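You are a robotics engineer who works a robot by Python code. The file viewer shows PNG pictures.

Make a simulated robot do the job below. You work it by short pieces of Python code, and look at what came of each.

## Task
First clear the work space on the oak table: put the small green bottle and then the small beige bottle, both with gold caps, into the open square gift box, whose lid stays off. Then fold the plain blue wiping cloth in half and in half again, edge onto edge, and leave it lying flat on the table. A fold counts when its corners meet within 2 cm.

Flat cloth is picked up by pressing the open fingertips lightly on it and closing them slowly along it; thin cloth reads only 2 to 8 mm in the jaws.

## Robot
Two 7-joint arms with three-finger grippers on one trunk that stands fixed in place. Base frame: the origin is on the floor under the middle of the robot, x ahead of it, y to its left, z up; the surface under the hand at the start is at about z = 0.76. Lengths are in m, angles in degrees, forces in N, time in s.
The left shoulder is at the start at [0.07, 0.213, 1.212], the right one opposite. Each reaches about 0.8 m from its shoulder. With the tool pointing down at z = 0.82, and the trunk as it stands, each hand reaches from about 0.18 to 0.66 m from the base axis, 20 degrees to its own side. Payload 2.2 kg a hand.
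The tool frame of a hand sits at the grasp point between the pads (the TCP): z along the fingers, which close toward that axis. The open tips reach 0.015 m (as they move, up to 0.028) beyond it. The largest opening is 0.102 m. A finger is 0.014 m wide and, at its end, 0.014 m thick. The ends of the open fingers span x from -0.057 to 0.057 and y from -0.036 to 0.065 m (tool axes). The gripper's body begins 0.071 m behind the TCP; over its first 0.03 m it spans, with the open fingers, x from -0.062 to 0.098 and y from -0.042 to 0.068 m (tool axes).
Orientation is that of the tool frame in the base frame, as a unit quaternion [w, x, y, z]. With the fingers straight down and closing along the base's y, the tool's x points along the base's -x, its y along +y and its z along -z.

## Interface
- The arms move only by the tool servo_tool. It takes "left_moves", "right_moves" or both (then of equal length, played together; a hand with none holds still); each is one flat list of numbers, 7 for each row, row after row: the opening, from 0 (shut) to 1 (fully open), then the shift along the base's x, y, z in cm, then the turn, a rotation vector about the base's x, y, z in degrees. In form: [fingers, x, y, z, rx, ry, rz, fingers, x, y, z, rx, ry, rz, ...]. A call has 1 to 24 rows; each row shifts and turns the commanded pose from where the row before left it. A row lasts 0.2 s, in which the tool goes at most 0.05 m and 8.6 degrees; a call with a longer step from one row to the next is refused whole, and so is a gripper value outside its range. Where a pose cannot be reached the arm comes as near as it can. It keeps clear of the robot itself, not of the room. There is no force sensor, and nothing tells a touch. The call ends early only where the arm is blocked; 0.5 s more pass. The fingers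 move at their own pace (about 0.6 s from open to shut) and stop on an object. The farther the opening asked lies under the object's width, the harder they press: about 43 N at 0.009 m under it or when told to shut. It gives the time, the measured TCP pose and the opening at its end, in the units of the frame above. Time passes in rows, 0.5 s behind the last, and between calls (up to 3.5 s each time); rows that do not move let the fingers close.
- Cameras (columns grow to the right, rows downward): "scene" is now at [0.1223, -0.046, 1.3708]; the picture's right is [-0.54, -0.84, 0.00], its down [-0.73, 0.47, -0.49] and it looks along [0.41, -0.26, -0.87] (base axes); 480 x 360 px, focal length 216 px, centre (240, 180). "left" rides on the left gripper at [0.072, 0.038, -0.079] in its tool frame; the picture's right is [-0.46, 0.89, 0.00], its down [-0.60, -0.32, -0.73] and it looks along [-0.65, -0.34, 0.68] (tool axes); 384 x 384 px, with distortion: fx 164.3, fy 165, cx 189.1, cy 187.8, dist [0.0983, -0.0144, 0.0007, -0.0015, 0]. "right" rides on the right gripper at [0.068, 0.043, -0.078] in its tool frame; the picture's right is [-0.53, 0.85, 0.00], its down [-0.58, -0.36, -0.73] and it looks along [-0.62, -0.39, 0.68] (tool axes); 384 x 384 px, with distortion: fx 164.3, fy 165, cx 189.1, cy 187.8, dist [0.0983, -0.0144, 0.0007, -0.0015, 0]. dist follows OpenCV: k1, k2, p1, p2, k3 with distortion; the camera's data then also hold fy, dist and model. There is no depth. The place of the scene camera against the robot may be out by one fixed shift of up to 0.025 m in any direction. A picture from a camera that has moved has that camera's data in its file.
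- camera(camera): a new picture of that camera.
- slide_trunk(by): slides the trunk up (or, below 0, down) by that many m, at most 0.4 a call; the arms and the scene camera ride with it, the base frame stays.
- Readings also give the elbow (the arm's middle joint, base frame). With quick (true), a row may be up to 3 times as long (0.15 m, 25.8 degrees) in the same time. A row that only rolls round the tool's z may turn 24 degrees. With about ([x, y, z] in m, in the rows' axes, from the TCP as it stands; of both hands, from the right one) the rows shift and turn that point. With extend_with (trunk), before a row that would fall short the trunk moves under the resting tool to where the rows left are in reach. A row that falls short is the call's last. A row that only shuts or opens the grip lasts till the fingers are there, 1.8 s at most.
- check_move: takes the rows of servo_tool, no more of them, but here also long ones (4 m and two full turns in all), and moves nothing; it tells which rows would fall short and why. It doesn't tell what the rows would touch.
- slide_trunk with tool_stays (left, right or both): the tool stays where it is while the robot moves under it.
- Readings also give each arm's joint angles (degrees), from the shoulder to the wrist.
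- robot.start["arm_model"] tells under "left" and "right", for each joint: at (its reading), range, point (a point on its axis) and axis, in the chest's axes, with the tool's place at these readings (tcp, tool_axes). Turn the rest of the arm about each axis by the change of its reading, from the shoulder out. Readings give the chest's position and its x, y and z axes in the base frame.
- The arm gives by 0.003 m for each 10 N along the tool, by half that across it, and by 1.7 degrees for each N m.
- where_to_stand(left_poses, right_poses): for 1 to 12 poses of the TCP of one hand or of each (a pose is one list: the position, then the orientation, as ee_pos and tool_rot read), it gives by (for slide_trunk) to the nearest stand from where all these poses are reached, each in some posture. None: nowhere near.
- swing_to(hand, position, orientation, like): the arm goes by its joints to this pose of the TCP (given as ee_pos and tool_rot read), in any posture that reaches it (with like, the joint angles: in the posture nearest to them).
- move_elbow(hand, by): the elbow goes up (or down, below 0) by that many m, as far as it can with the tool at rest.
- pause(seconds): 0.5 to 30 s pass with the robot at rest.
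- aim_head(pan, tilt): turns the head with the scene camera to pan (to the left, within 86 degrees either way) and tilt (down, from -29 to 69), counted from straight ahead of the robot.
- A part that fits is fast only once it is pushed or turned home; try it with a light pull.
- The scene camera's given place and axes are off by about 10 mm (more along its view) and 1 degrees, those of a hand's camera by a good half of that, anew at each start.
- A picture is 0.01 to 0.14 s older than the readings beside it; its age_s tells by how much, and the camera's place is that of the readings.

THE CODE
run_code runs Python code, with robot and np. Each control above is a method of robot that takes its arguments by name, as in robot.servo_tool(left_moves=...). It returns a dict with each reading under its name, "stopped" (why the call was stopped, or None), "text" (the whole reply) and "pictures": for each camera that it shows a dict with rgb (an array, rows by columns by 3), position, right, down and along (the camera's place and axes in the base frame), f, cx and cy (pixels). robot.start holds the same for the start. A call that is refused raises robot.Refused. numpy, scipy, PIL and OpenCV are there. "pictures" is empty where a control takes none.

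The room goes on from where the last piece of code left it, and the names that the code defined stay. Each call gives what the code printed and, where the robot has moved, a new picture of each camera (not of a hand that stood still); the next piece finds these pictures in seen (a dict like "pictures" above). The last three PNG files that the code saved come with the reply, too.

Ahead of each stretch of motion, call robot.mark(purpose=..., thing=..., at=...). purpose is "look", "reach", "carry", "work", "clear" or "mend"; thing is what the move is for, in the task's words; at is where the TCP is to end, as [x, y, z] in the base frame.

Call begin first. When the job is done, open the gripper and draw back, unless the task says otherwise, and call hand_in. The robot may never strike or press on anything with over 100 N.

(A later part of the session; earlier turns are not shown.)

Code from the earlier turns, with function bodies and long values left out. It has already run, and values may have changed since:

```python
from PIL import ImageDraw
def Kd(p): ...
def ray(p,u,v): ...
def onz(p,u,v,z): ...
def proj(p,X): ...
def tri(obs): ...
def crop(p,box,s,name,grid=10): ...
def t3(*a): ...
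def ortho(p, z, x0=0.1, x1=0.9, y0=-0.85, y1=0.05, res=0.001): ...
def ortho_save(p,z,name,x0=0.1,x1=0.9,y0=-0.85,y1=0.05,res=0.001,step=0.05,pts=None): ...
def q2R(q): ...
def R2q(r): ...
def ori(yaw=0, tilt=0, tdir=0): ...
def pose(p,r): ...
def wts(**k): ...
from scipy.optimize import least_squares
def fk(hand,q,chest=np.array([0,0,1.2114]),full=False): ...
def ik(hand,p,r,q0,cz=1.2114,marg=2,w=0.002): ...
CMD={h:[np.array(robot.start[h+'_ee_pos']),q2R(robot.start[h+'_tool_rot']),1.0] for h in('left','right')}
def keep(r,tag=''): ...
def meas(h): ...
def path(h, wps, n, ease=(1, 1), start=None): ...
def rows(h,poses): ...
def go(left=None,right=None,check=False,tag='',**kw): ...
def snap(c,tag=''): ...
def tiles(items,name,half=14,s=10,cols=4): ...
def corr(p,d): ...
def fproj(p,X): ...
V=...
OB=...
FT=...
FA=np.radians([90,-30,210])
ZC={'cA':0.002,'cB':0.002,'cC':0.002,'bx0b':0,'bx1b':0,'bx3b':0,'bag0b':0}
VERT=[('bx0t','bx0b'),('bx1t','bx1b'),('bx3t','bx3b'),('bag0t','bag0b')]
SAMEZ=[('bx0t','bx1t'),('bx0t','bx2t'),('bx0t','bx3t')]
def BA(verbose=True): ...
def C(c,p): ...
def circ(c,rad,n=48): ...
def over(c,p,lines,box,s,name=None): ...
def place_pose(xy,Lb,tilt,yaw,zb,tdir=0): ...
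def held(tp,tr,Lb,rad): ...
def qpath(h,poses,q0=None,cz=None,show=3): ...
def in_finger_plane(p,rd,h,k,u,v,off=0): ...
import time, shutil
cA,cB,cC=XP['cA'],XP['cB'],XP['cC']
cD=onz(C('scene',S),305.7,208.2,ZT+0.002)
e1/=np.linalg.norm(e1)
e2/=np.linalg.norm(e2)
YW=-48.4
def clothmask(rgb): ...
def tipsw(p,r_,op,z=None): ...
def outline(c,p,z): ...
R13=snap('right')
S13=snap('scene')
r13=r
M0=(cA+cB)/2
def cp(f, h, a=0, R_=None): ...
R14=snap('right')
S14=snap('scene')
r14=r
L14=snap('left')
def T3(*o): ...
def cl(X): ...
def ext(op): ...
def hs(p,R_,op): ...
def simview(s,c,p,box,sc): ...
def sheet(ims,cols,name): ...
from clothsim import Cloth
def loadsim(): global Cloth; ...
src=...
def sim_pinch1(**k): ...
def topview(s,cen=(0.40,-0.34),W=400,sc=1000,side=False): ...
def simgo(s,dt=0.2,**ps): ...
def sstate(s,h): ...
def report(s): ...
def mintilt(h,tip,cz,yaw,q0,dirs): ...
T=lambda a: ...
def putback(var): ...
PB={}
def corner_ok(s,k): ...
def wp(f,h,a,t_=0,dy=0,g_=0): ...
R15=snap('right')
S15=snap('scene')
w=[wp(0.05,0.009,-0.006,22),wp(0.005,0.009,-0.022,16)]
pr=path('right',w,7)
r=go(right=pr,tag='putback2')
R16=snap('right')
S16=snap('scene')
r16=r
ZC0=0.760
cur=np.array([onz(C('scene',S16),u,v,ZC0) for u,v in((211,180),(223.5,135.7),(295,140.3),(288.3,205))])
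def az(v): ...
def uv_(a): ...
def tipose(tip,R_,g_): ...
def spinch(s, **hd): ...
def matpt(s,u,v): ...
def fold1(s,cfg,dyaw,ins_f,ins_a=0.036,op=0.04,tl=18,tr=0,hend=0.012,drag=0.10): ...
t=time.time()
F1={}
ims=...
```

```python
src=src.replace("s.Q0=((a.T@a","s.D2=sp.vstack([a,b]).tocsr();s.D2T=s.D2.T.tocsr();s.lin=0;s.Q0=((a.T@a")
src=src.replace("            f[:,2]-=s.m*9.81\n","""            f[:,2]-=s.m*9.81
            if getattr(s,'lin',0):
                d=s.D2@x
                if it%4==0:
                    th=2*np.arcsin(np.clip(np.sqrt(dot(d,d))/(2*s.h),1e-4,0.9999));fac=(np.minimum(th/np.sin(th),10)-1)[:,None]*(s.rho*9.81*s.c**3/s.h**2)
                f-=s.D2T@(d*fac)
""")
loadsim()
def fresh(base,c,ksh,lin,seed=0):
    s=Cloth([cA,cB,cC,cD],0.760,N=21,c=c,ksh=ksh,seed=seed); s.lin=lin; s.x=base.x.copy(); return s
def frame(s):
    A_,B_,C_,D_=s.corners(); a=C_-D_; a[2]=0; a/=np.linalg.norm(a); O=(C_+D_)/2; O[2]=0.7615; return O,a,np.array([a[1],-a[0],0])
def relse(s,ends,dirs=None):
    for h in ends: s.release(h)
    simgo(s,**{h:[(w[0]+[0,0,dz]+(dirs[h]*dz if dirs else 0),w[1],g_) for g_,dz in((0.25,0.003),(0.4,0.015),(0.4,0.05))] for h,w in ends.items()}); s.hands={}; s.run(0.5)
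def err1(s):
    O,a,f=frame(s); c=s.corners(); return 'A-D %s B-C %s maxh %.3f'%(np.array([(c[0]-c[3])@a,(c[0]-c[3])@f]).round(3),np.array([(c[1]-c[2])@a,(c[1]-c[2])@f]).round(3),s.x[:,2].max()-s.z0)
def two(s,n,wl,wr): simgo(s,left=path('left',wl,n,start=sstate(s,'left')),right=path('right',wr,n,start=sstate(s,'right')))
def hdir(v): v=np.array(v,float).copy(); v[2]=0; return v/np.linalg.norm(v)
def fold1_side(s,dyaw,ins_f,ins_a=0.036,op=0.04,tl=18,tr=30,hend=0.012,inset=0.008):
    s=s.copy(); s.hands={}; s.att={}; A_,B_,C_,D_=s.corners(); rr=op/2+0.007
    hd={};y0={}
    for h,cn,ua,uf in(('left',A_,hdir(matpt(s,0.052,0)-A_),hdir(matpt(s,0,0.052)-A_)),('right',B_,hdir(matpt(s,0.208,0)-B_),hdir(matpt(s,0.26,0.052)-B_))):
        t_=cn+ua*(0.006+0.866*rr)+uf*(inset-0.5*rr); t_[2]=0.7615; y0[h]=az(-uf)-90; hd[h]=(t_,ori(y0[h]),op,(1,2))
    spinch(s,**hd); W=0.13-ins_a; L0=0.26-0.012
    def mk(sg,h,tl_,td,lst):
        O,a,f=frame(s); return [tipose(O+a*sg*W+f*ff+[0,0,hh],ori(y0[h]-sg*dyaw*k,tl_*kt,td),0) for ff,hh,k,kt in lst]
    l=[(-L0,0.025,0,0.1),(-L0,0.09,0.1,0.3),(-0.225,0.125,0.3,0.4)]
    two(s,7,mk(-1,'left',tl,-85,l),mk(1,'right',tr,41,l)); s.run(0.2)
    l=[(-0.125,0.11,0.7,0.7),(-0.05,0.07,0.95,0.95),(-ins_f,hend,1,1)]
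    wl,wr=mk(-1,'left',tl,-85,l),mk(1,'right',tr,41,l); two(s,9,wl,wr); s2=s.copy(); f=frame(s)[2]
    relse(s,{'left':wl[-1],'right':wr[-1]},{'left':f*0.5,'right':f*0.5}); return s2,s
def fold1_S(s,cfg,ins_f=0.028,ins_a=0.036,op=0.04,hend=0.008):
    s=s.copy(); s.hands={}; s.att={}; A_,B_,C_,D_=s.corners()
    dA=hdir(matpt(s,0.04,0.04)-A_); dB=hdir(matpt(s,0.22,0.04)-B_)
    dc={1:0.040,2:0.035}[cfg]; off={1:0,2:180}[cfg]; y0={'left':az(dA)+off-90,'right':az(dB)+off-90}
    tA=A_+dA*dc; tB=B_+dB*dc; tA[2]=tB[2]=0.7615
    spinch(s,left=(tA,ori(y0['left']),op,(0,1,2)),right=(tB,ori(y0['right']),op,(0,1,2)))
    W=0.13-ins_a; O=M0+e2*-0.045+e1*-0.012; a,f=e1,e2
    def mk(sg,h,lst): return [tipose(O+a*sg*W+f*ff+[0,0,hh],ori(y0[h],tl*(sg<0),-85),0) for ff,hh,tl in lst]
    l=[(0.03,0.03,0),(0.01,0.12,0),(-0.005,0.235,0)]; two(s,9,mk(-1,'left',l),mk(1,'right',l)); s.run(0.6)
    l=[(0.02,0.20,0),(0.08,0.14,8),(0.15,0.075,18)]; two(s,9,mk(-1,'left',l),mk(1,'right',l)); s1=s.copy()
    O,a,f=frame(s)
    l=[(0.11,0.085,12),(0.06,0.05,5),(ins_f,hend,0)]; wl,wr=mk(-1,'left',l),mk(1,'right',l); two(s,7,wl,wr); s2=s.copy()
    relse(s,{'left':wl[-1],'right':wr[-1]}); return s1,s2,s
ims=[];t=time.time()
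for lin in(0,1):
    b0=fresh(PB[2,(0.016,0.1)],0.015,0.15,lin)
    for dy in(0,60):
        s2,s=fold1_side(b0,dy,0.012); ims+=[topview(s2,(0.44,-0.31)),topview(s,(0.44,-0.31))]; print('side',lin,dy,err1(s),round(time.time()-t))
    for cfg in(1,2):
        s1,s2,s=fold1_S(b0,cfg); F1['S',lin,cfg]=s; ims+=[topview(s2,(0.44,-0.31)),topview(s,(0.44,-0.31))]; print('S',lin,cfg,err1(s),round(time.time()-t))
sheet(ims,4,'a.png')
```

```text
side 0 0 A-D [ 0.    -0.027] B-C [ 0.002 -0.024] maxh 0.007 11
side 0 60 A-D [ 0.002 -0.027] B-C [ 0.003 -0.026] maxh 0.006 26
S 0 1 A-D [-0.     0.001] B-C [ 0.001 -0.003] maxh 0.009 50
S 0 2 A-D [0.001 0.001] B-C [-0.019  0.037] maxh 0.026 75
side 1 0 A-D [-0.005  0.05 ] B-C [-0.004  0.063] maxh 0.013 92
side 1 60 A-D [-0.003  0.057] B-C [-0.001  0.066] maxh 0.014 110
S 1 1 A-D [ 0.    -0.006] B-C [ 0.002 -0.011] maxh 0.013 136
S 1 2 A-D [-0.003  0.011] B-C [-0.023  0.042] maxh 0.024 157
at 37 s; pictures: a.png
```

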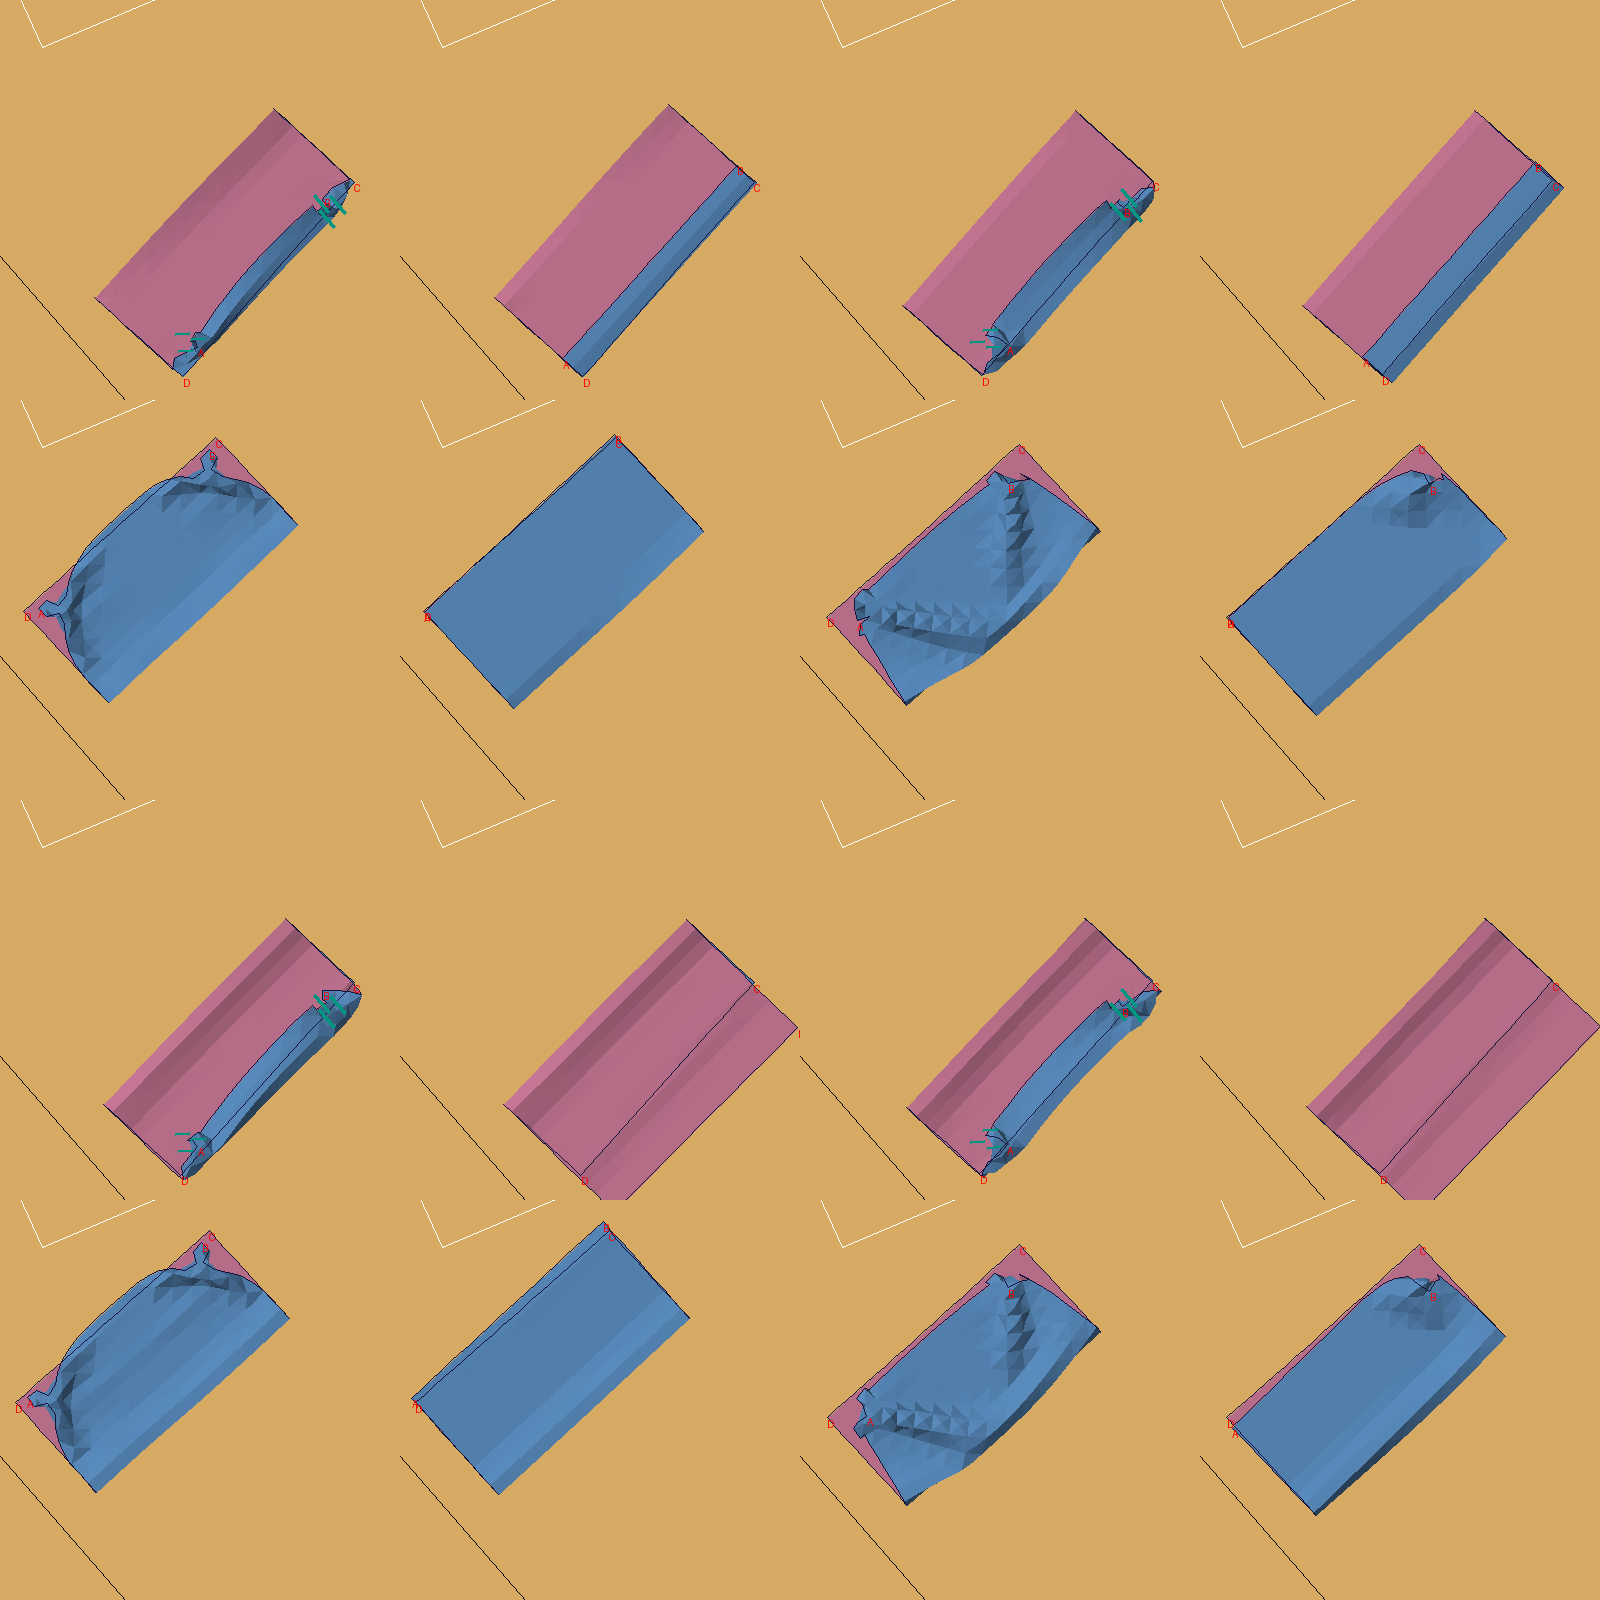

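```python
def frame2(s):
    # strip after the first fold: far end middle O, w from loose side to crease side, g from near end to far end
    I=s.I;m=s.N//2; X=s.x
    nl=(X[I[0,0]]+X[I[0,-1]])/2; fl=(X[I[-1,0]]+X[I[-1,-1]])/2; nc=X[I[0,m]]; fc=X[I[-1,m]]
    return nl,nc,fl,fc
def err2(s):
    I=s.I;m=s.N//2;X=s.x;c=s.corners()
    dm=max(np.linalg.norm(c[i]-c[j]) for i in range(4) for j in range(i))
    return 'maxcorner %.3f crease ends %.3f AB %.3f AD %.3f BC %.3f maxh %.3f'%(dm,np.linalg.norm(X[I[0,m]]-X[I[-1,m]]),np.linalg.norm(c[0]-c[1]),np.linalg.norm(c[0]-c[3]),np.linalg.norm(c[1]-c[2]),X[:,2].max()-s.z0)
def one(s,n,w): simgo(s,right=path('right',w,n,start=sstate(s,'right')))
def fold2_S1(s,cfg,op=0.035,ins=None):
    s=s.copy(); s.hands={}; s.att={}; nl,nc,fl,fc=frame2(s); g_=hdir(fl+fc-nl-nc); O=(nl+nc)/2; O[2]=0.7645; rr=op/2+0.007
    d0,y0,fg={1:(0.005+rr,az(-g_)-90,(0,1,2)),2:(0.005+0.5*rr,az(g_)-90,(0,1,2))}[cfg]; R_=ori(y0)
    spinch(s,right=(O+g_*d0,R_,op,fg))
    mk=lambda lst:[tipose(O+g_*ff+[0,0,hh],R_,0) for ff,hh in lst]
    one(s,9,mk([(d0,0.03),(0.015,0.12),(0.0,0.25)])); s.run(0.6); s0=s.copy()
    one(s,9,mk([(0.025,0.21),(0.085,0.15),(0.155,0.08)])); s1=s.copy()
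    nl,nc,fl,fc=frame2(s); O=(fl+fc)/2; O[2]=0.7645
    w=mk([(0.11,0.09),(0.06,0.055),(ins or d0,0.012)]); one(s,7,w); s2=s.copy(); relse(s,{'right':w[-1]}); return s0,s1,s2,s
ims=[];t=time.time()
for lin in(0,1):
    for cfg in(1,2):
        s0,s1,s2,s=fold2_S1(F1['S',lin,1],cfg); ims+=[topview(s0,(0.42,-0.2),side=-138),topview(s1,(0.44,-0.25)),topview(s2,(0.44,-0.25)),topview(s,(0.44,-0.25))]; print(lin,cfg,err2(s),round(time.time()-t))
sheet(ims,4,'a.png')
```

```text
0 1 maxcorner 0.049 crease ends 0.018 AB 0.023 AD 0.007 BC 0.049 maxh 0.020 14
0 2 maxcorner 0.058 crease ends 0.019 AB 0.032 AD 0.015 BC 0.058 maxh 0.029 29
1 1 maxcorner 0.057 crease ends 0.016 AB 0.016 AD 0.029 BC 0.022 maxh 0.042 46
1 2 maxcorner 0.041 crease ends 0.036 AB 0.014 AD 0.008 BC 0.031 maxh 0.059 66
at 37 s; pictures: a.png
```

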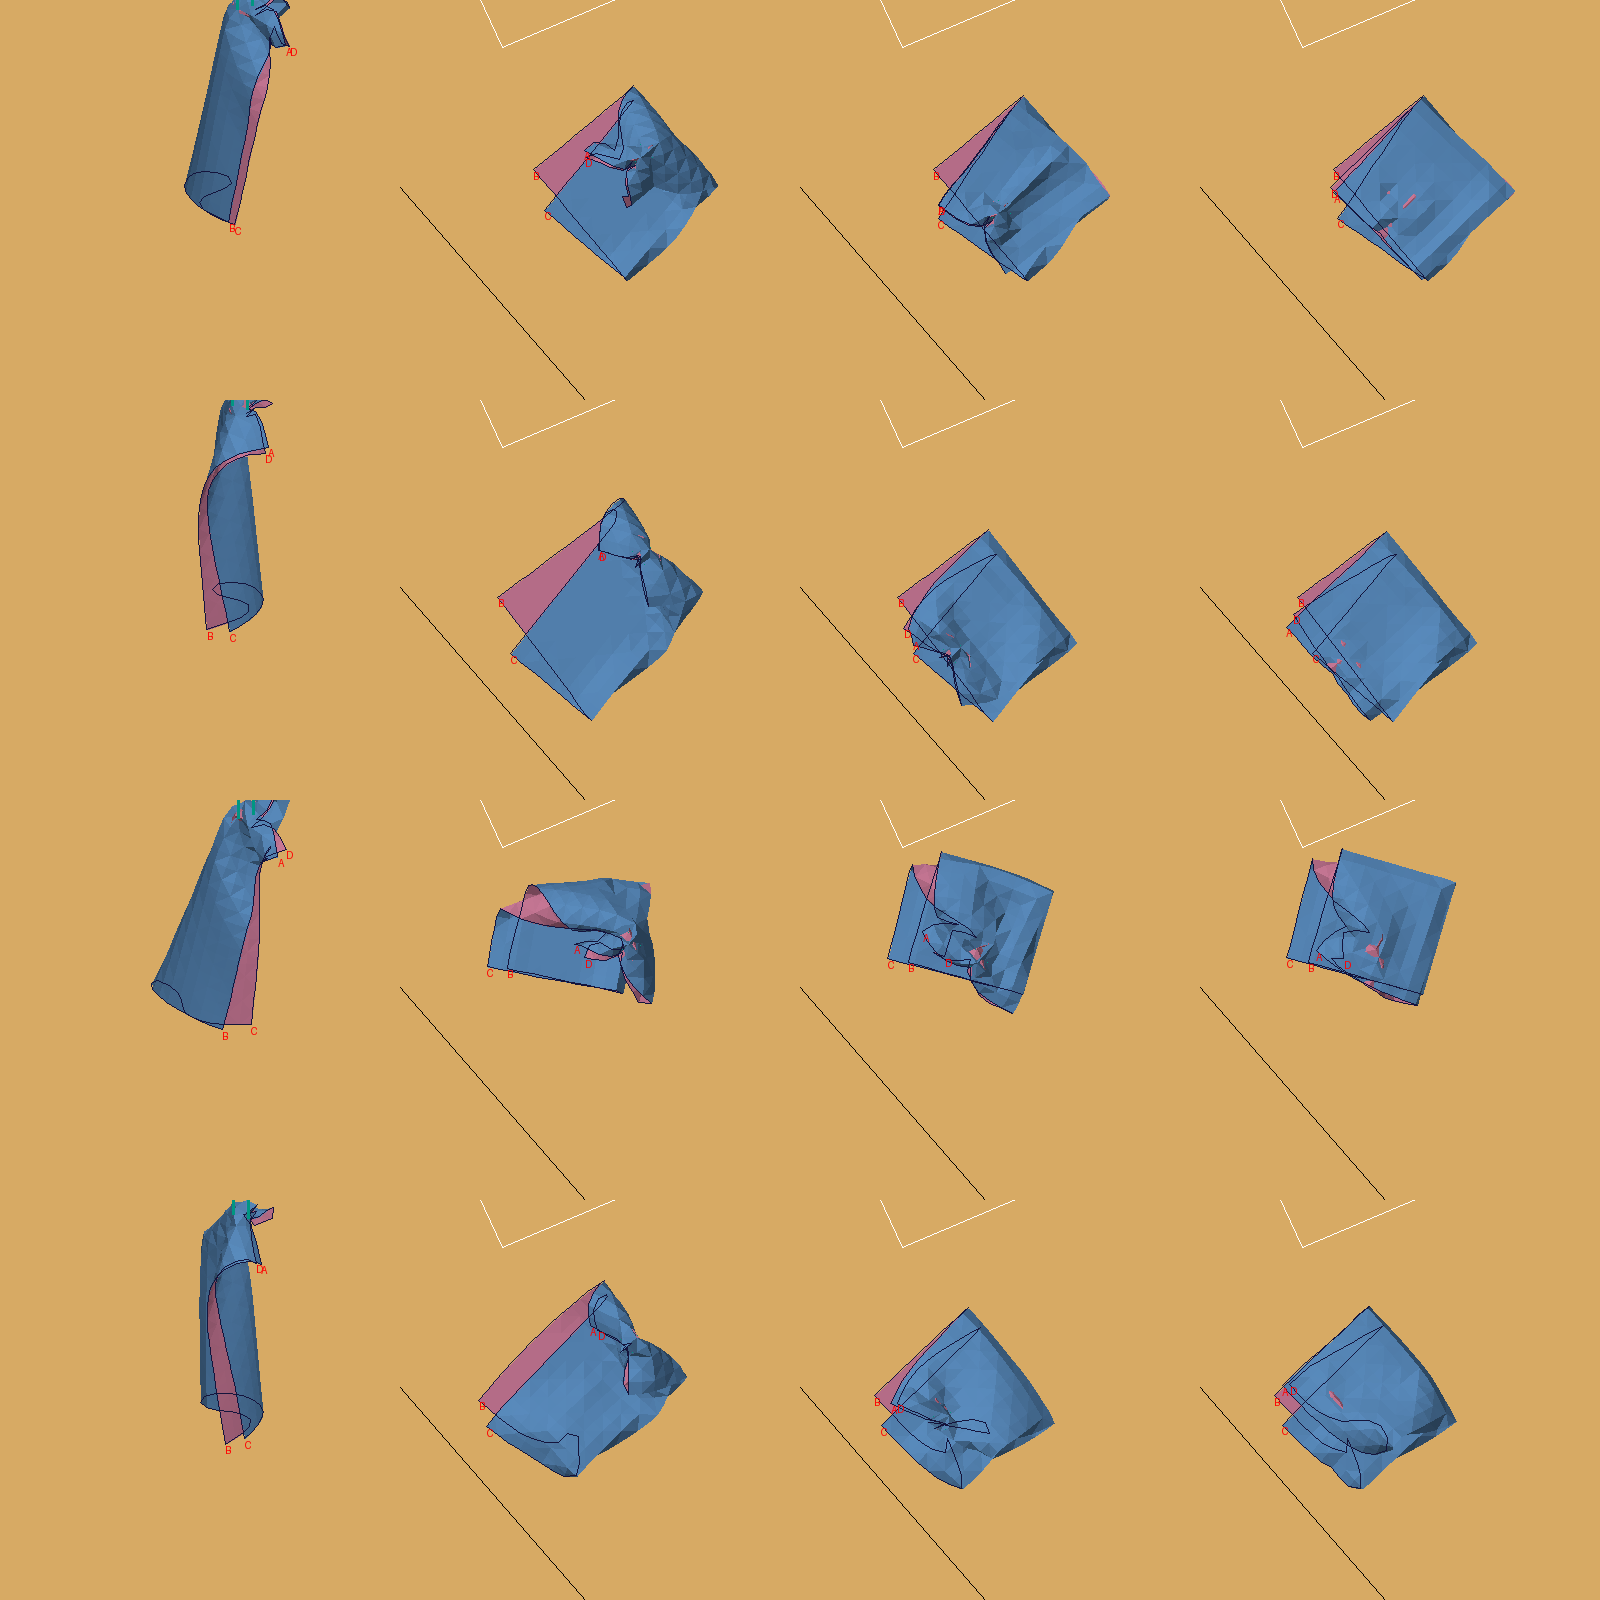

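```python
def fold2_D1(s,cfg,op=0.035,ins=0.04,tilt=50):
    s=s.copy(); s.hands={}; s.att={}; nl,nc,fl,fc=frame2(s); g_=hdir(fl+fc-nl-nc); O=(nl+nc)/2; O[2]=0.7645; rr=op/2+0.007
    d0,y0,fg={1:(0.005+rr,az(-g_)-90,(0,1,2)),2:(0.005+0.5*rr,az(g_)-90,(0,1,2)),3:(0.008-0.5*rr,az(-g_)-90,(1,2))}[cfg]; R_=ori(y0)
    spinch(s,right=(O+g_*d0,R_,op,fg))
    mk=lambda lst:[tipose(O+g_*ff+[0,0,hh],ori(y0,tilt*k,az(-g_)),0) for ff,hh,k in lst]
    w=mk([(d0+0.005,0.03,0.1),(0.07,0.085,0.4),(0.13,0.11,0.8),(0.19,0.08,1),(0.26-ins,0.025,1)]); one(s,15,w); s2=s.copy()
    relse(s,{'right':w[-1]},{'right':g_*0.8}); return s2,s
def pinch2(s,op):
    nl,nc,fl,fc=frame2(s); g_=hdir(fl+fc-nl-nc); w_=hdir(nc+fc-nl-fl); dc=0.002+1.366*(op/2+0.007)
    dL=hdir(g_+w_); dR=hdir(g_-w_); y0={'left':az(dL)-90,'right':az(dR)-90}; tL=nl+dL*dc; tR=nc+dR*dc; tL[2]=tR[2]=0.7645
    spinch(s,left=(tL,ori(y0['left']),op,(0,1,2)),right=(tR,ori(y0['right']),op,(0,1,2)))
    O=(nl+nc)/2; O[2]=0.7645; return O,g_,w_,y0,np.linalg.norm(tL-tR)/2,dc*0.707
def fold2_S2(s,op=0.035):
    s=s.copy(); s.hands={}; s.att={}; O,g_,w_,y0,W,d0=pinch2(s,op); W-=0.006
    mk=lambda h,sg,lst:[tipose(O+g_*ff+w_*sg*W+[0,0,hh],ori(y0[h],15,az(-sg*w_)),0) for ff,hh in lst]
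    l=[(d0,0.03),(0.015,0.12),(0.0,0.245)]; two(s,9,mk('left',-1,l),mk('right',1,l)); s.run(0.6); s0=s.copy()
    l=[(0.025,0.205),(0.085,0.145),(0.155,0.075)]; two(s,9,mk('left',-1,l),mk('right',1,l)); s1=s.copy()
    nl,nc,fl,fc=frame2(s); O=(fl+fc)/2; O[2]=0.7645
    l=[(0.11,0.085),(0.06,0.055),(d0+0.004,0.012)]; wl,wr=mk('left',-1,l),mk('right',1,l); two(s,7,wl,wr); s2=s.copy(); relse(s,{'left':wl[-1],'right':wr[-1]}); return s0,s1,s2,s
ims=[];t=time.time()
for lin in(0,1):
    s0,s1,s2,s=fold2_S2(F1['S',lin,1]); ims+=[topview(s0,(0.42,-0.2),side=-138),topview(s1,(0.44,-0.25)),topview(s2,(0.44,-0.25)),topview(s,(0.44,-0.25))]; print('S2',lin,err2(s),round(time.time()-t))
for lin in(0,1):
    for cfg in(1,3):
        s2,s=fold2_D1(F1['S',lin,1],cfg,ins=0.04 if cfg==1 else 0.025); ims+=[topview(s2,(0.47,-0.3)),topview(s,(0.47,-0.3))]; print('D1',lin,cfg,err2(s),round(time.time()-t))
sheet(ims,4,'a.png')
```

```text
S2 0 maxcorner 0.043 crease ends 0.017 AB 0.010 AD 0.009 BC 0.043 maxh 0.019 21
S2 1 maxcorner 0.049 crease ends 0.025 AB 0.019 AD 0.032 BC 0.042 maxh 0.051 42
D1 0 1 maxcorner 0.082 crease ends 0.082 AB 0.076 AD 0.007 BC 0.009 maxh 0.021 60
D1 0 3 maxcorner 0.034 crease ends 0.025 AB 0.026 AD 0.004 BC 0.008 maxh 0.013 76
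D1 1 1 maxcorner 0.057 crease ends 0.074 AB 0.044 AD 0.018 BC 0.006 maxh 0.036 90
D1 1 3 maxcorner 0.026 crease ends 0.036 AB 0.021 AD 0.022 BC 0.006 maxh 0.020 107
at 37 s; pictures: a.png
```

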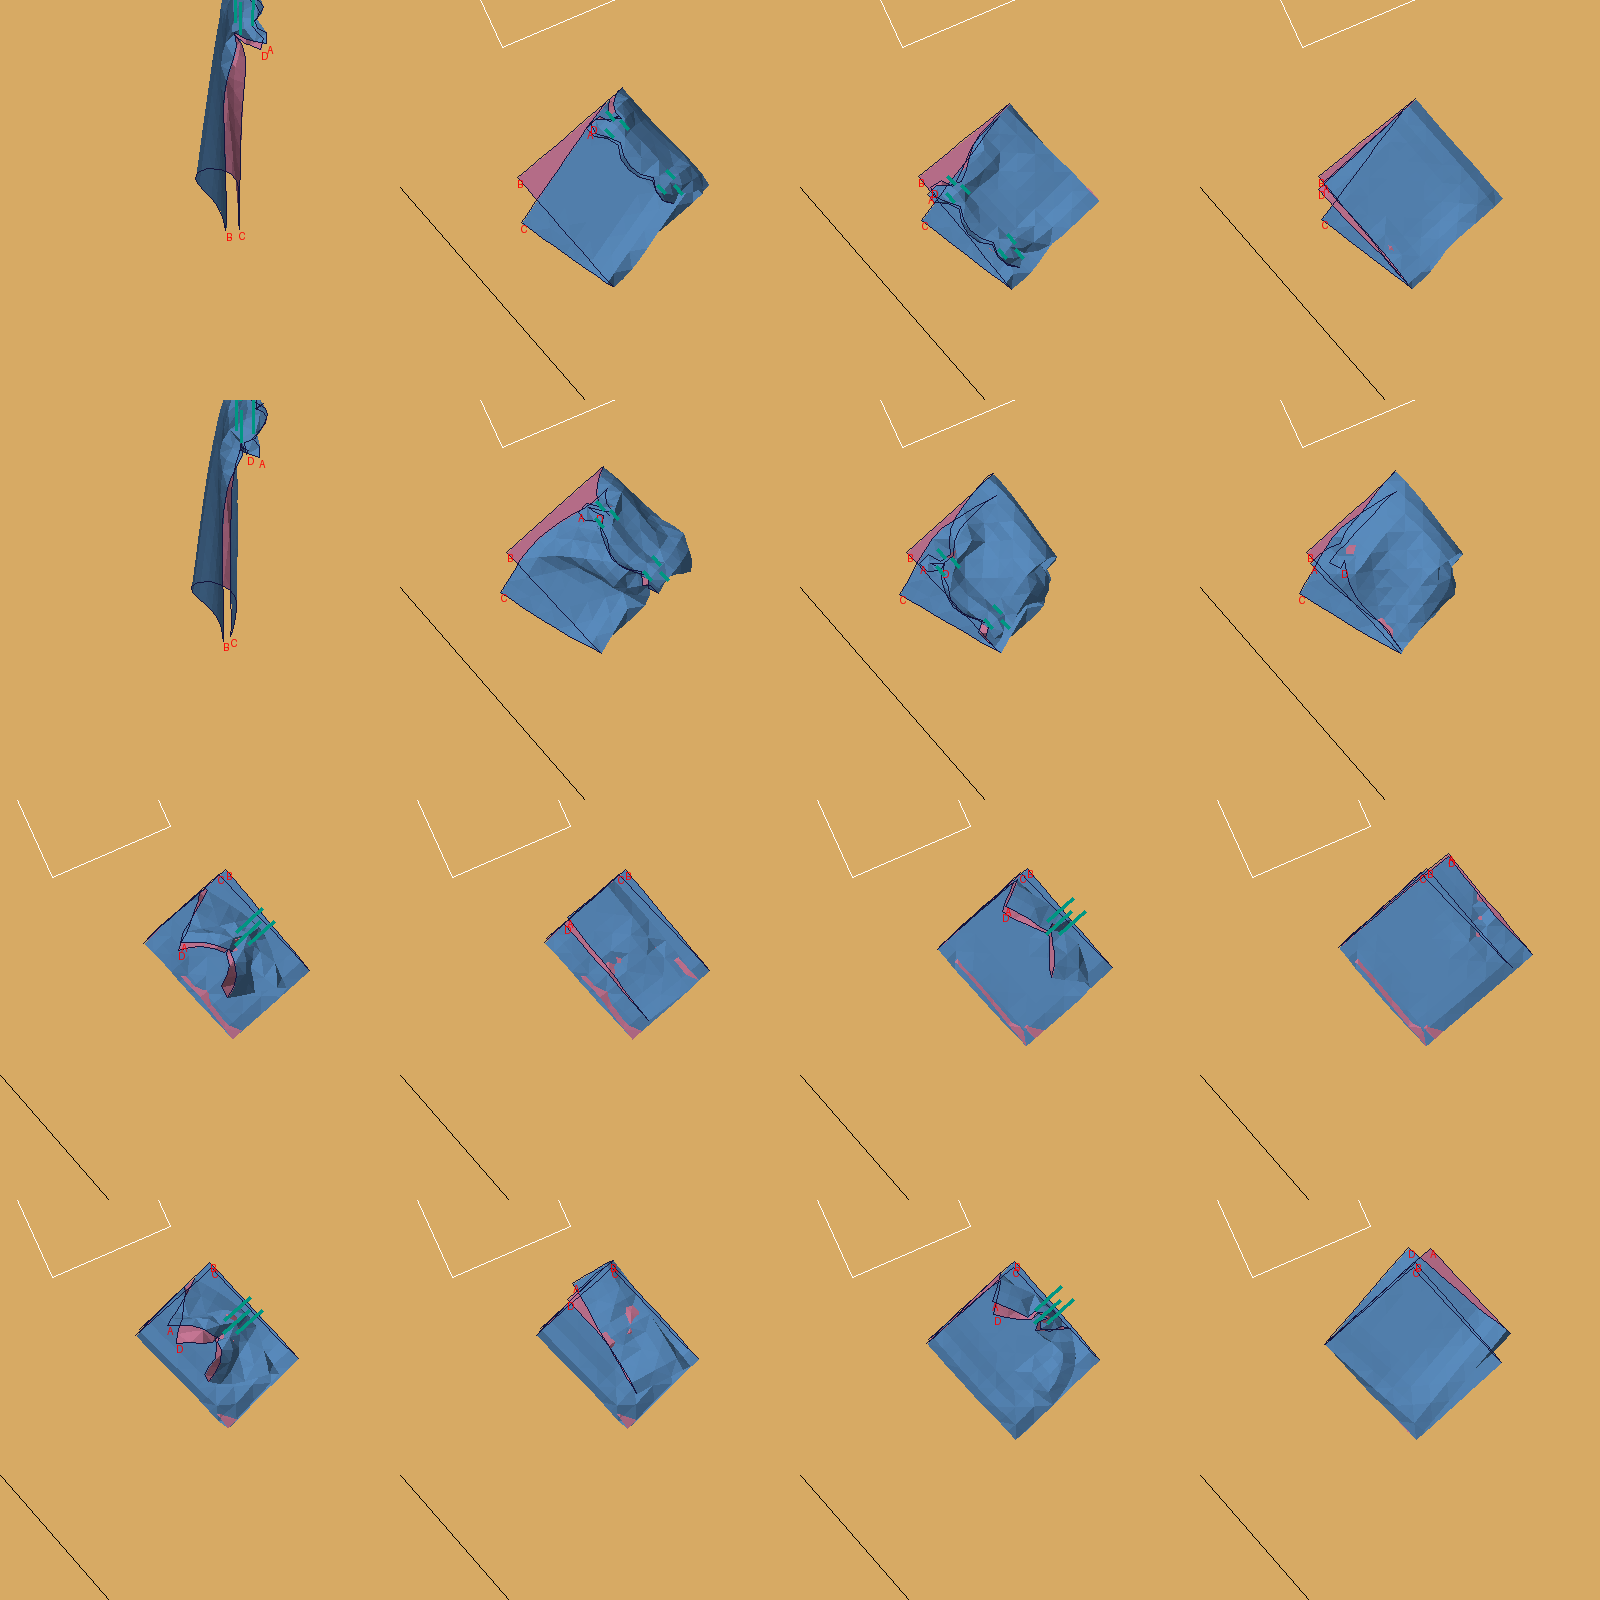

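```python
def cpz(f,a,z): p=M0+e2*f+e1*a; p[2]=z; return p
pr=[wp(0.004,0.006,-0.022,8,0,0),(cpz(0.003,-0.022,0.7905),ori(YW),0),(cpz(0.003,-0.022,0.787),ori(YW),0)]
for k,op in enumerate(np.linspace(0.014,0.062,6)): pr.append((cpz(0.003-0.012*(k+1)/6,-0.022,0.787),ori(YW),op/0.102))
pr.append(pr[-1])
hov=np.array([0.535,-0.29,0.85])
pr+=path('right',[(cpz(-0.009,-0.02,0.812),ori(YW),0.6),(hov,ori(-38),0.42)],5,start=pr[-1])
robot.mark(purpose='clear',thing='blue wiping cloth',at=list(hov))
r=go(right=pr,tag='spread'); R17=snap('right'); S17=snap('scene'); r17=r
crop(R17,(0,0,384,300),3,'a.png',grid=20); crop(S17,(185,100,315,220),8,'b.png')
```

```text
right pos [ 0.5343 -0.2892  0.8513] err mm [-0.7  0.8  1.3] rot err [0.  0.  0.2] open 0.0405 q [69.4, 45.2, -85.1, 76.0, -101.9, 77.0, -110.7]
stopped None t 40.8 chest [0.0002, 0.0006, 1.2118]
at 41 s; pictures: scene, right, a.png, b.png
```

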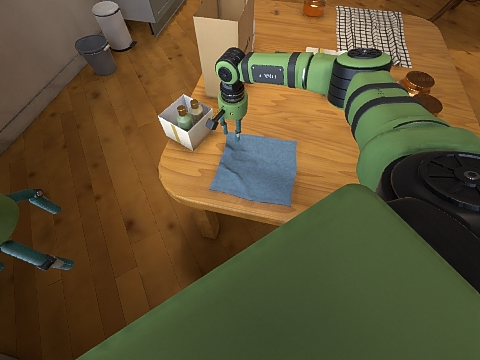

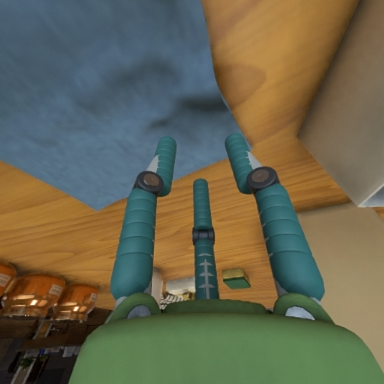

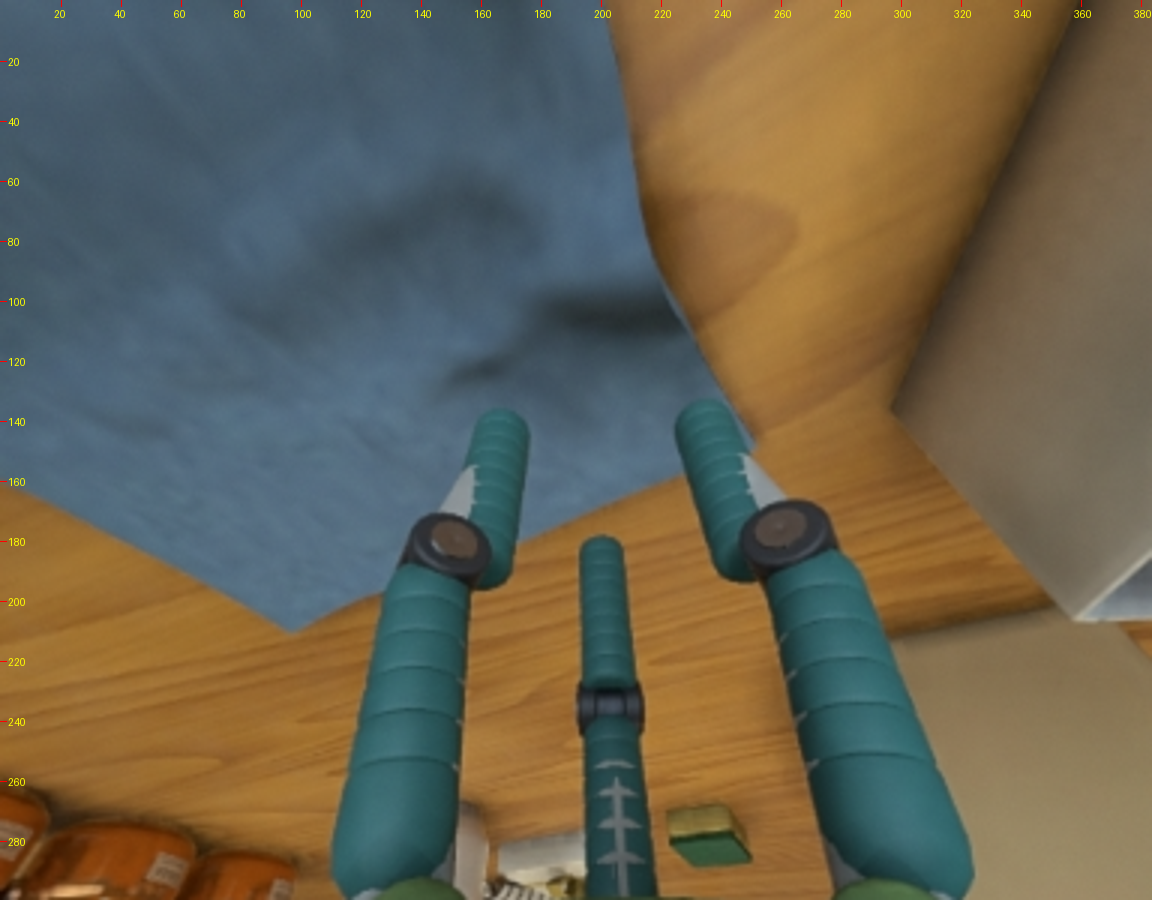

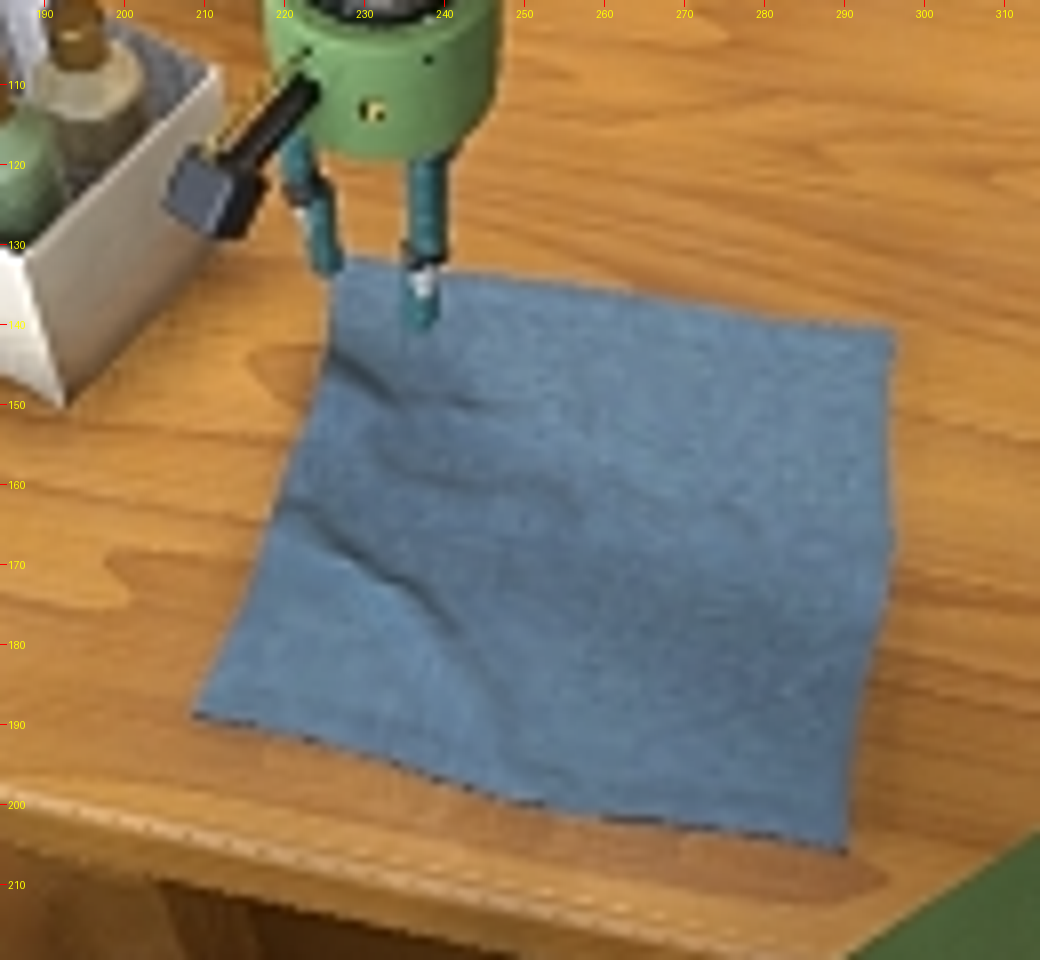

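```python
import inspect
V.update({'R16':('right',R16,r16),'S16':('scene',S16,r16),'R17':('right',R17,r17),'S17':('scene',S17,r17),'R13':('right',R13,r13),'S13':('scene',S13,r13),'R14':('right',R14,r14),'S14':('scene',S14,r14),'L14':('left',L14,r14)})
OB['B16']=[('R16',297.3,174.5),('S16',223.4,135.6)]; OB['C17']=[('R17',96.3,210.5),('S17',296.5,140.3)]
OB['B14']=[('S14',244.5,145.7),('R14',298.7,94.5),('L14',85.3,204)]; OB['A14']=[('S14',243.8,161.3),('R14',265,35)]
OB['bx3b']+=[('R16',339.7,166),('R17',296,137)]; OB['bx3t']+=[('R17',357.5,206.5)]; OB['bag0b']+=[('R16',314.7,243.5)]
ZC.update({'B16':0.003,'C17':0.003,'cA':0.003,'cB':0.003,'cC':0.003})
def BA(verbose=True):
    names=list(OB); X0=[]
    for n in names:
        o=OB[n]; X0.append(tri([(V[v][1],a,b) for v,a,b in o])[0] if len(o)>1 else onz(V[o[0][0]][1],o[0][1],o[0][2],0.77))
    ops=sorted({round(V[v][2][h+'_opening'],3) for v,h,*_ in FT})
    x0=np.r_[np.zeros(18),0.76,0.007,np.full(len(ops),0.012),np.ravel(X0)]
    ci={'scene':0,'left':6,'right':12}
    def un(x): return {v:corr(V[v][1],x[ci[V[v][0]]:ci[V[v][0]]+6]) for v in V},dict(zip(names,x[20+len(ops):].reshape(-1,3)))
    def f(x,rep=False):
        Cc,X=un(x); res=[]
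        for n in names:
            for v,a,b_ in OB[n]:
                e=fproj(Cc[v],X[n])[0]-(a,b_); sg=np.hypot(0.4,0.001*170/np.linalg.norm(X[n]-Cc[v]['position'])); res+=list(e/sg)
                if rep and np.abs(e).max()>2*sg: print(n,v,e)
        for v,h,k,a,b_ in FT:
            rd=V[v][2]; op=rd[h+'_opening']; rho=op/2+x[19]; z=x[20+ops.index(round(op,3))]
            Pw=np.array(rd[h+'_ee_pos'])+q2R(rd[h+'_tool_rot']).apply([rho*np.cos(FA[k]),rho*np.sin(FA[k]),z])
            e=fproj(Cc[v],Pw)[0]-(a,b_); res+=list(e/np.hypot(0.7,0.001*170/np.linalg.norm(Pw-Cc[v]['position'])))
        for n,dz in ZC.items():
            if n in X: res.append((X[n][2]-x[18]-dz)/0.001)
        for a,b_ in VERT: res+=list((X[a]-X[b_])[:2]/0.001)
        for a,b_ in SAMEZ: res.append((X[a]-X[b_])[2]/0.001)
        res+=list(x[0:3]/0.015)+list(x[3:6]/0.015)
        for i in(6,12): res+=list(x[i:i+3]/0.005)+list(x[i+3:i+6]/0.01)
        res+=[(x[19]-0.007)/0.001,(x[18]-0.7585)/0.001]
        return np.array(res)
    s=least_squares(f,x0,loss='soft_l1',x_scale=0.01); f(s.x,verbose)
    Cc,X=un(s.x); D={c:s.x[i:i+6] for c,i in ci.items()}
    print('cost',s.cost,len(s.fun),'table',s.x[18],'r',s.x[19],dict(zip(ops,s.x[20:20+len(ops)].round(4))))
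    for c in D: print(c,(D[c][:3]*1000).round(1),np.degrees(D[c][3:]).round(2))
    return D,X,s.x[18]
DC,XP,ZT=BA(); print({k:XP[k] for k in('bx0t','bx3t','B16','C17')})
ortho_save(C('scene',S17),0.761,'a.png',0.18,0.68,-0.56,-0.06,0.0005)
ortho_save(C('right',R17),0.761,'b.png',0.38,0.68,-0.52,-0.18,0.0004,step=0.02)
```

```text
bag0b L1 [ 0.2391 -1.0072]
cost 27.331296836445603 232 table 0.7586073803479485 r 0.00767918364040563 {0.064: np.float64(0.023), 0.1: np.float64(0.0107)}
scene [  7.8   0.4 -18. ] [-0.77 -0.08 -0.28]
left [ 4.4 -1.2 -8.9] [0.47 0.05 0.42]
right [-7.3  2.4 -0.8] [ 0.29 -0.5   0.14]
{'bx0t': array([ 0.5924, -0.1529,  0.8555]), 'bx3t': array([ 0.6448, -0.2711,  0.8553]), 'B16': array([ 0.5913, -0.2776,  0.7617]), 'C17': array([ 0.4288, -0.4933,  0.7617])}
at 41 s; pictures: a.png, b.png
```

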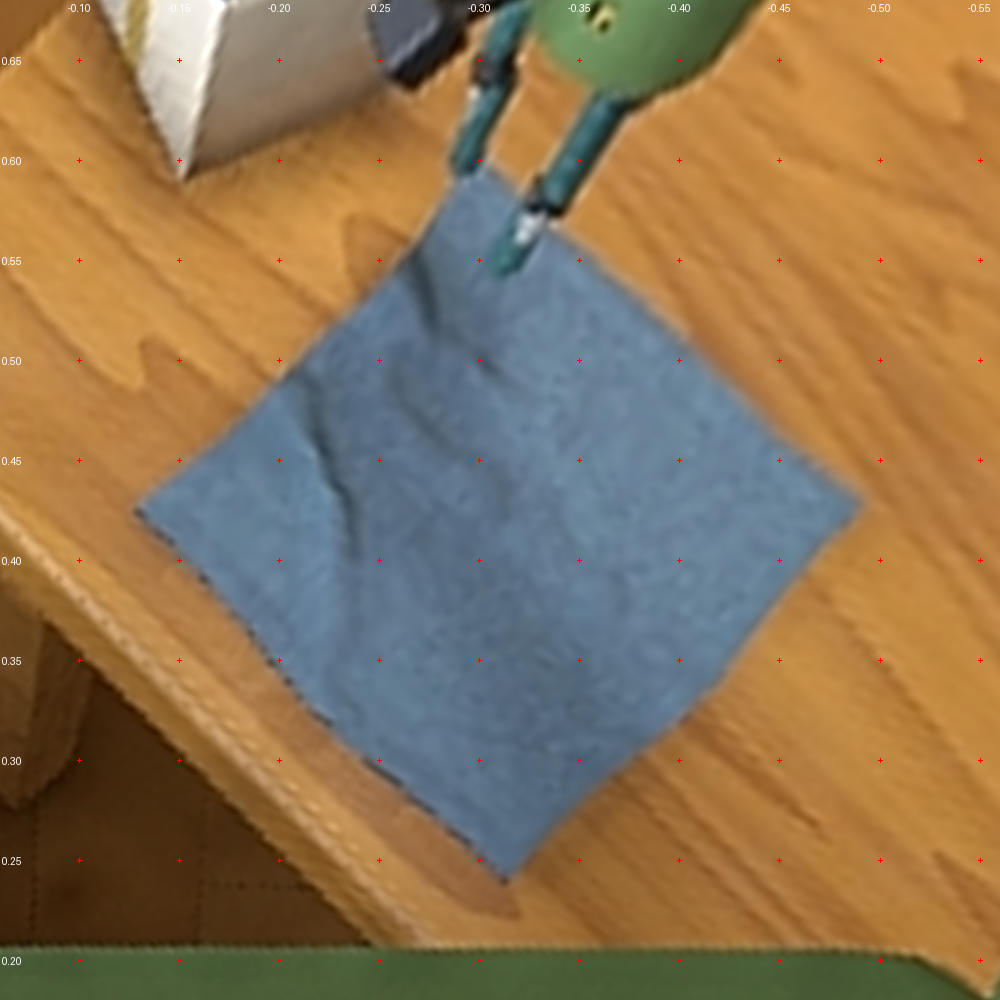

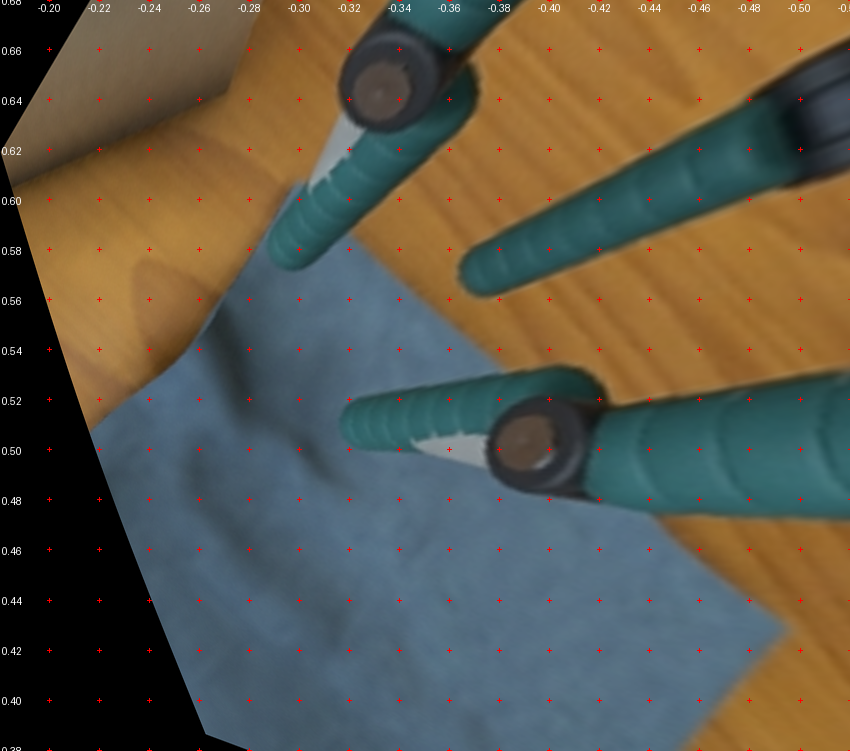

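```python
tA=np.array([0.423,-0.171,0.7615]); tB=np.array([0.5606,-0.305,0.7615]); yA,yB=57,-21
robot.mark(purpose='reach',thing='blue wiping cloth',at=list(tA+[0,0,0.075]))
r=robot.slide_trunk(by=-0.10,tool_stays='right'); keep(r); print(r['text'])
CMD['left'][0]=CMD['left'][0]+[0,0,-0.10]
pl=path('left',[(np.array([0.395,-0.05,0.90]),ori(36),0.6),(tA+[0,0.004,0.075],ori(yA),0.41)],11)
pr=path('right',[(tB+[0,0,0.075],ori(yB),0.41)],11)
go(pl,pr,check=True); qpath('left',pl);
```

```text
time: 42.9
left_ee_pos: [0.3305, 0.1698, 0.9595]
left_tool_rot: [0.0, 0.0, 1.0, 0.0]
left_opening: 0.0999
left_joint angles: [97.0, 54.1, -83.5, 136.1, -78.4, 95.4, -97.1]
left_elbow: [0.2655, 0.4396, 1.1422]
right_ee_pos: [0.5341, -0.2905, 0.8511]
right_tool_rot: [0.002, 0.325, 0.946, -0.001]
right_opening: 0.0404
right_joint angles: [78.8, 48.8, -82.1, 83.1, -97.4, 88.5, -108.2]
right_elbow: [0.2842, -0.4186, 1.0729]
trunk travel left (down, up): [-0.649, 0.291]
chest position: [-0.0003, 0.0003, 1.1147]
chest axes: [[1.0, 0.0, 0.0], [0.0, 1.0, 0.0], [0.0, 0.0, 1.0]]
head pan, tilt: [-32.5, 60.6]
left_moves 11 max step 4.2 6.4
right_moves 11 max step 0.36 1.89
every row is in reach
0 [0.334 0.157 0.958] [ 97.  51. -84. 135. -79.  95. -93.] 0.0 0.0 elbow [0.28 0.43 1.24]
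3 [0.367 0.052 0.935] [ 95.  28. -88. 120. -84.  91. -69.] 0.0 0.0 elbow [0.35 0.33 1.24]
6 [ 0.398 -0.06   0.896] [ 91.   6. -92.  97. -89.  88. -51.] 0.0 0.0 elbow [0.37 0.22 1.22]
9 [ 0.42  -0.155  0.844] [ 85. -14. -96.  69. -93.  84. -43.] 0.0 0.0 elbow [0.36 0.12 1.19]
10 [ 0.423 -0.167  0.836] [ 84. -16. -96.  64. -93.  83. -42.] 0.0 0.0 elbow [0.35 0.1  1.18]
at 43 s; pictures: scene, left
```

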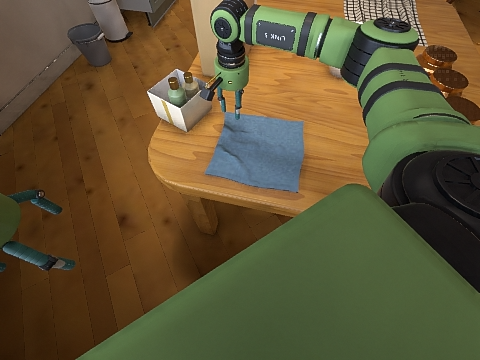

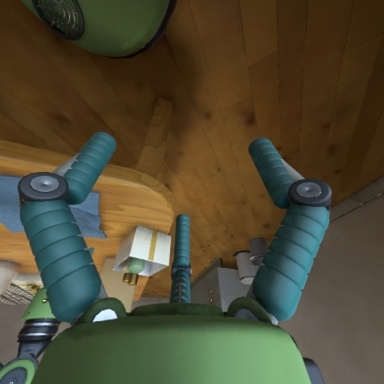

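```python
pr=path('right',[(tB+[0,0,0.075],ori(yB),0.42)],11)
r=go(pl,pr,tag='above corners'); R18=snap('right'); L18=snap('left'); S18=snap('scene'); r18=r
def fingers_xy(t_,yaw,op): return tipsw(t_+[0,0,0.028],ori(yaw),op)
def ortho_f(c,p,t_,yaw,op,name,half=0.08,z=0.7612):
    im=ortho_save(C(c,p),z,None,t_[0]-half,t_[0]+half,t_[1]-half,t_[1]+half,0.0002,step=0.02); d=ImageDraw.Draw(im)
    for q in fingers_xy(t_,yaw,op):
        u=(t_[1]+half-q[1])/0.0002; v=(t_[0]+half-q[0])/0.0002; d.ellipse([u-35,v-35,u+35,v+35],outline='lime')
    if name: im.save(name)
    return im
ortho_f('left',L18,tA,yA,0.04,'a.png'); ortho_f('right',R18,tB,yB,0.04,'b.png')
```

```text
left pos [ 0.423  -0.1678  0.8367] err mm [ 0.  -0.8  0.2] rot err [ 0.2 -0.  -0. ] open 0.0394 q [84.0, -16.6, -96.0, 63.2, -93.4, 83.7, -42.6]
right pos [ 0.5592 -0.3061  0.8361] err mm [-1.4 -1.1 -0.4] rot err [-0.1  0.   0. ] open 0.0409 q [78.4, 45.1, -82.7, 72.4, -97.5, 86.6, -132.0]
stopped None t 45.9 chest [-0.0003, 0.0003, 1.1147]
at 46 s; pictures: scene, right, left, a.png, b.png
```

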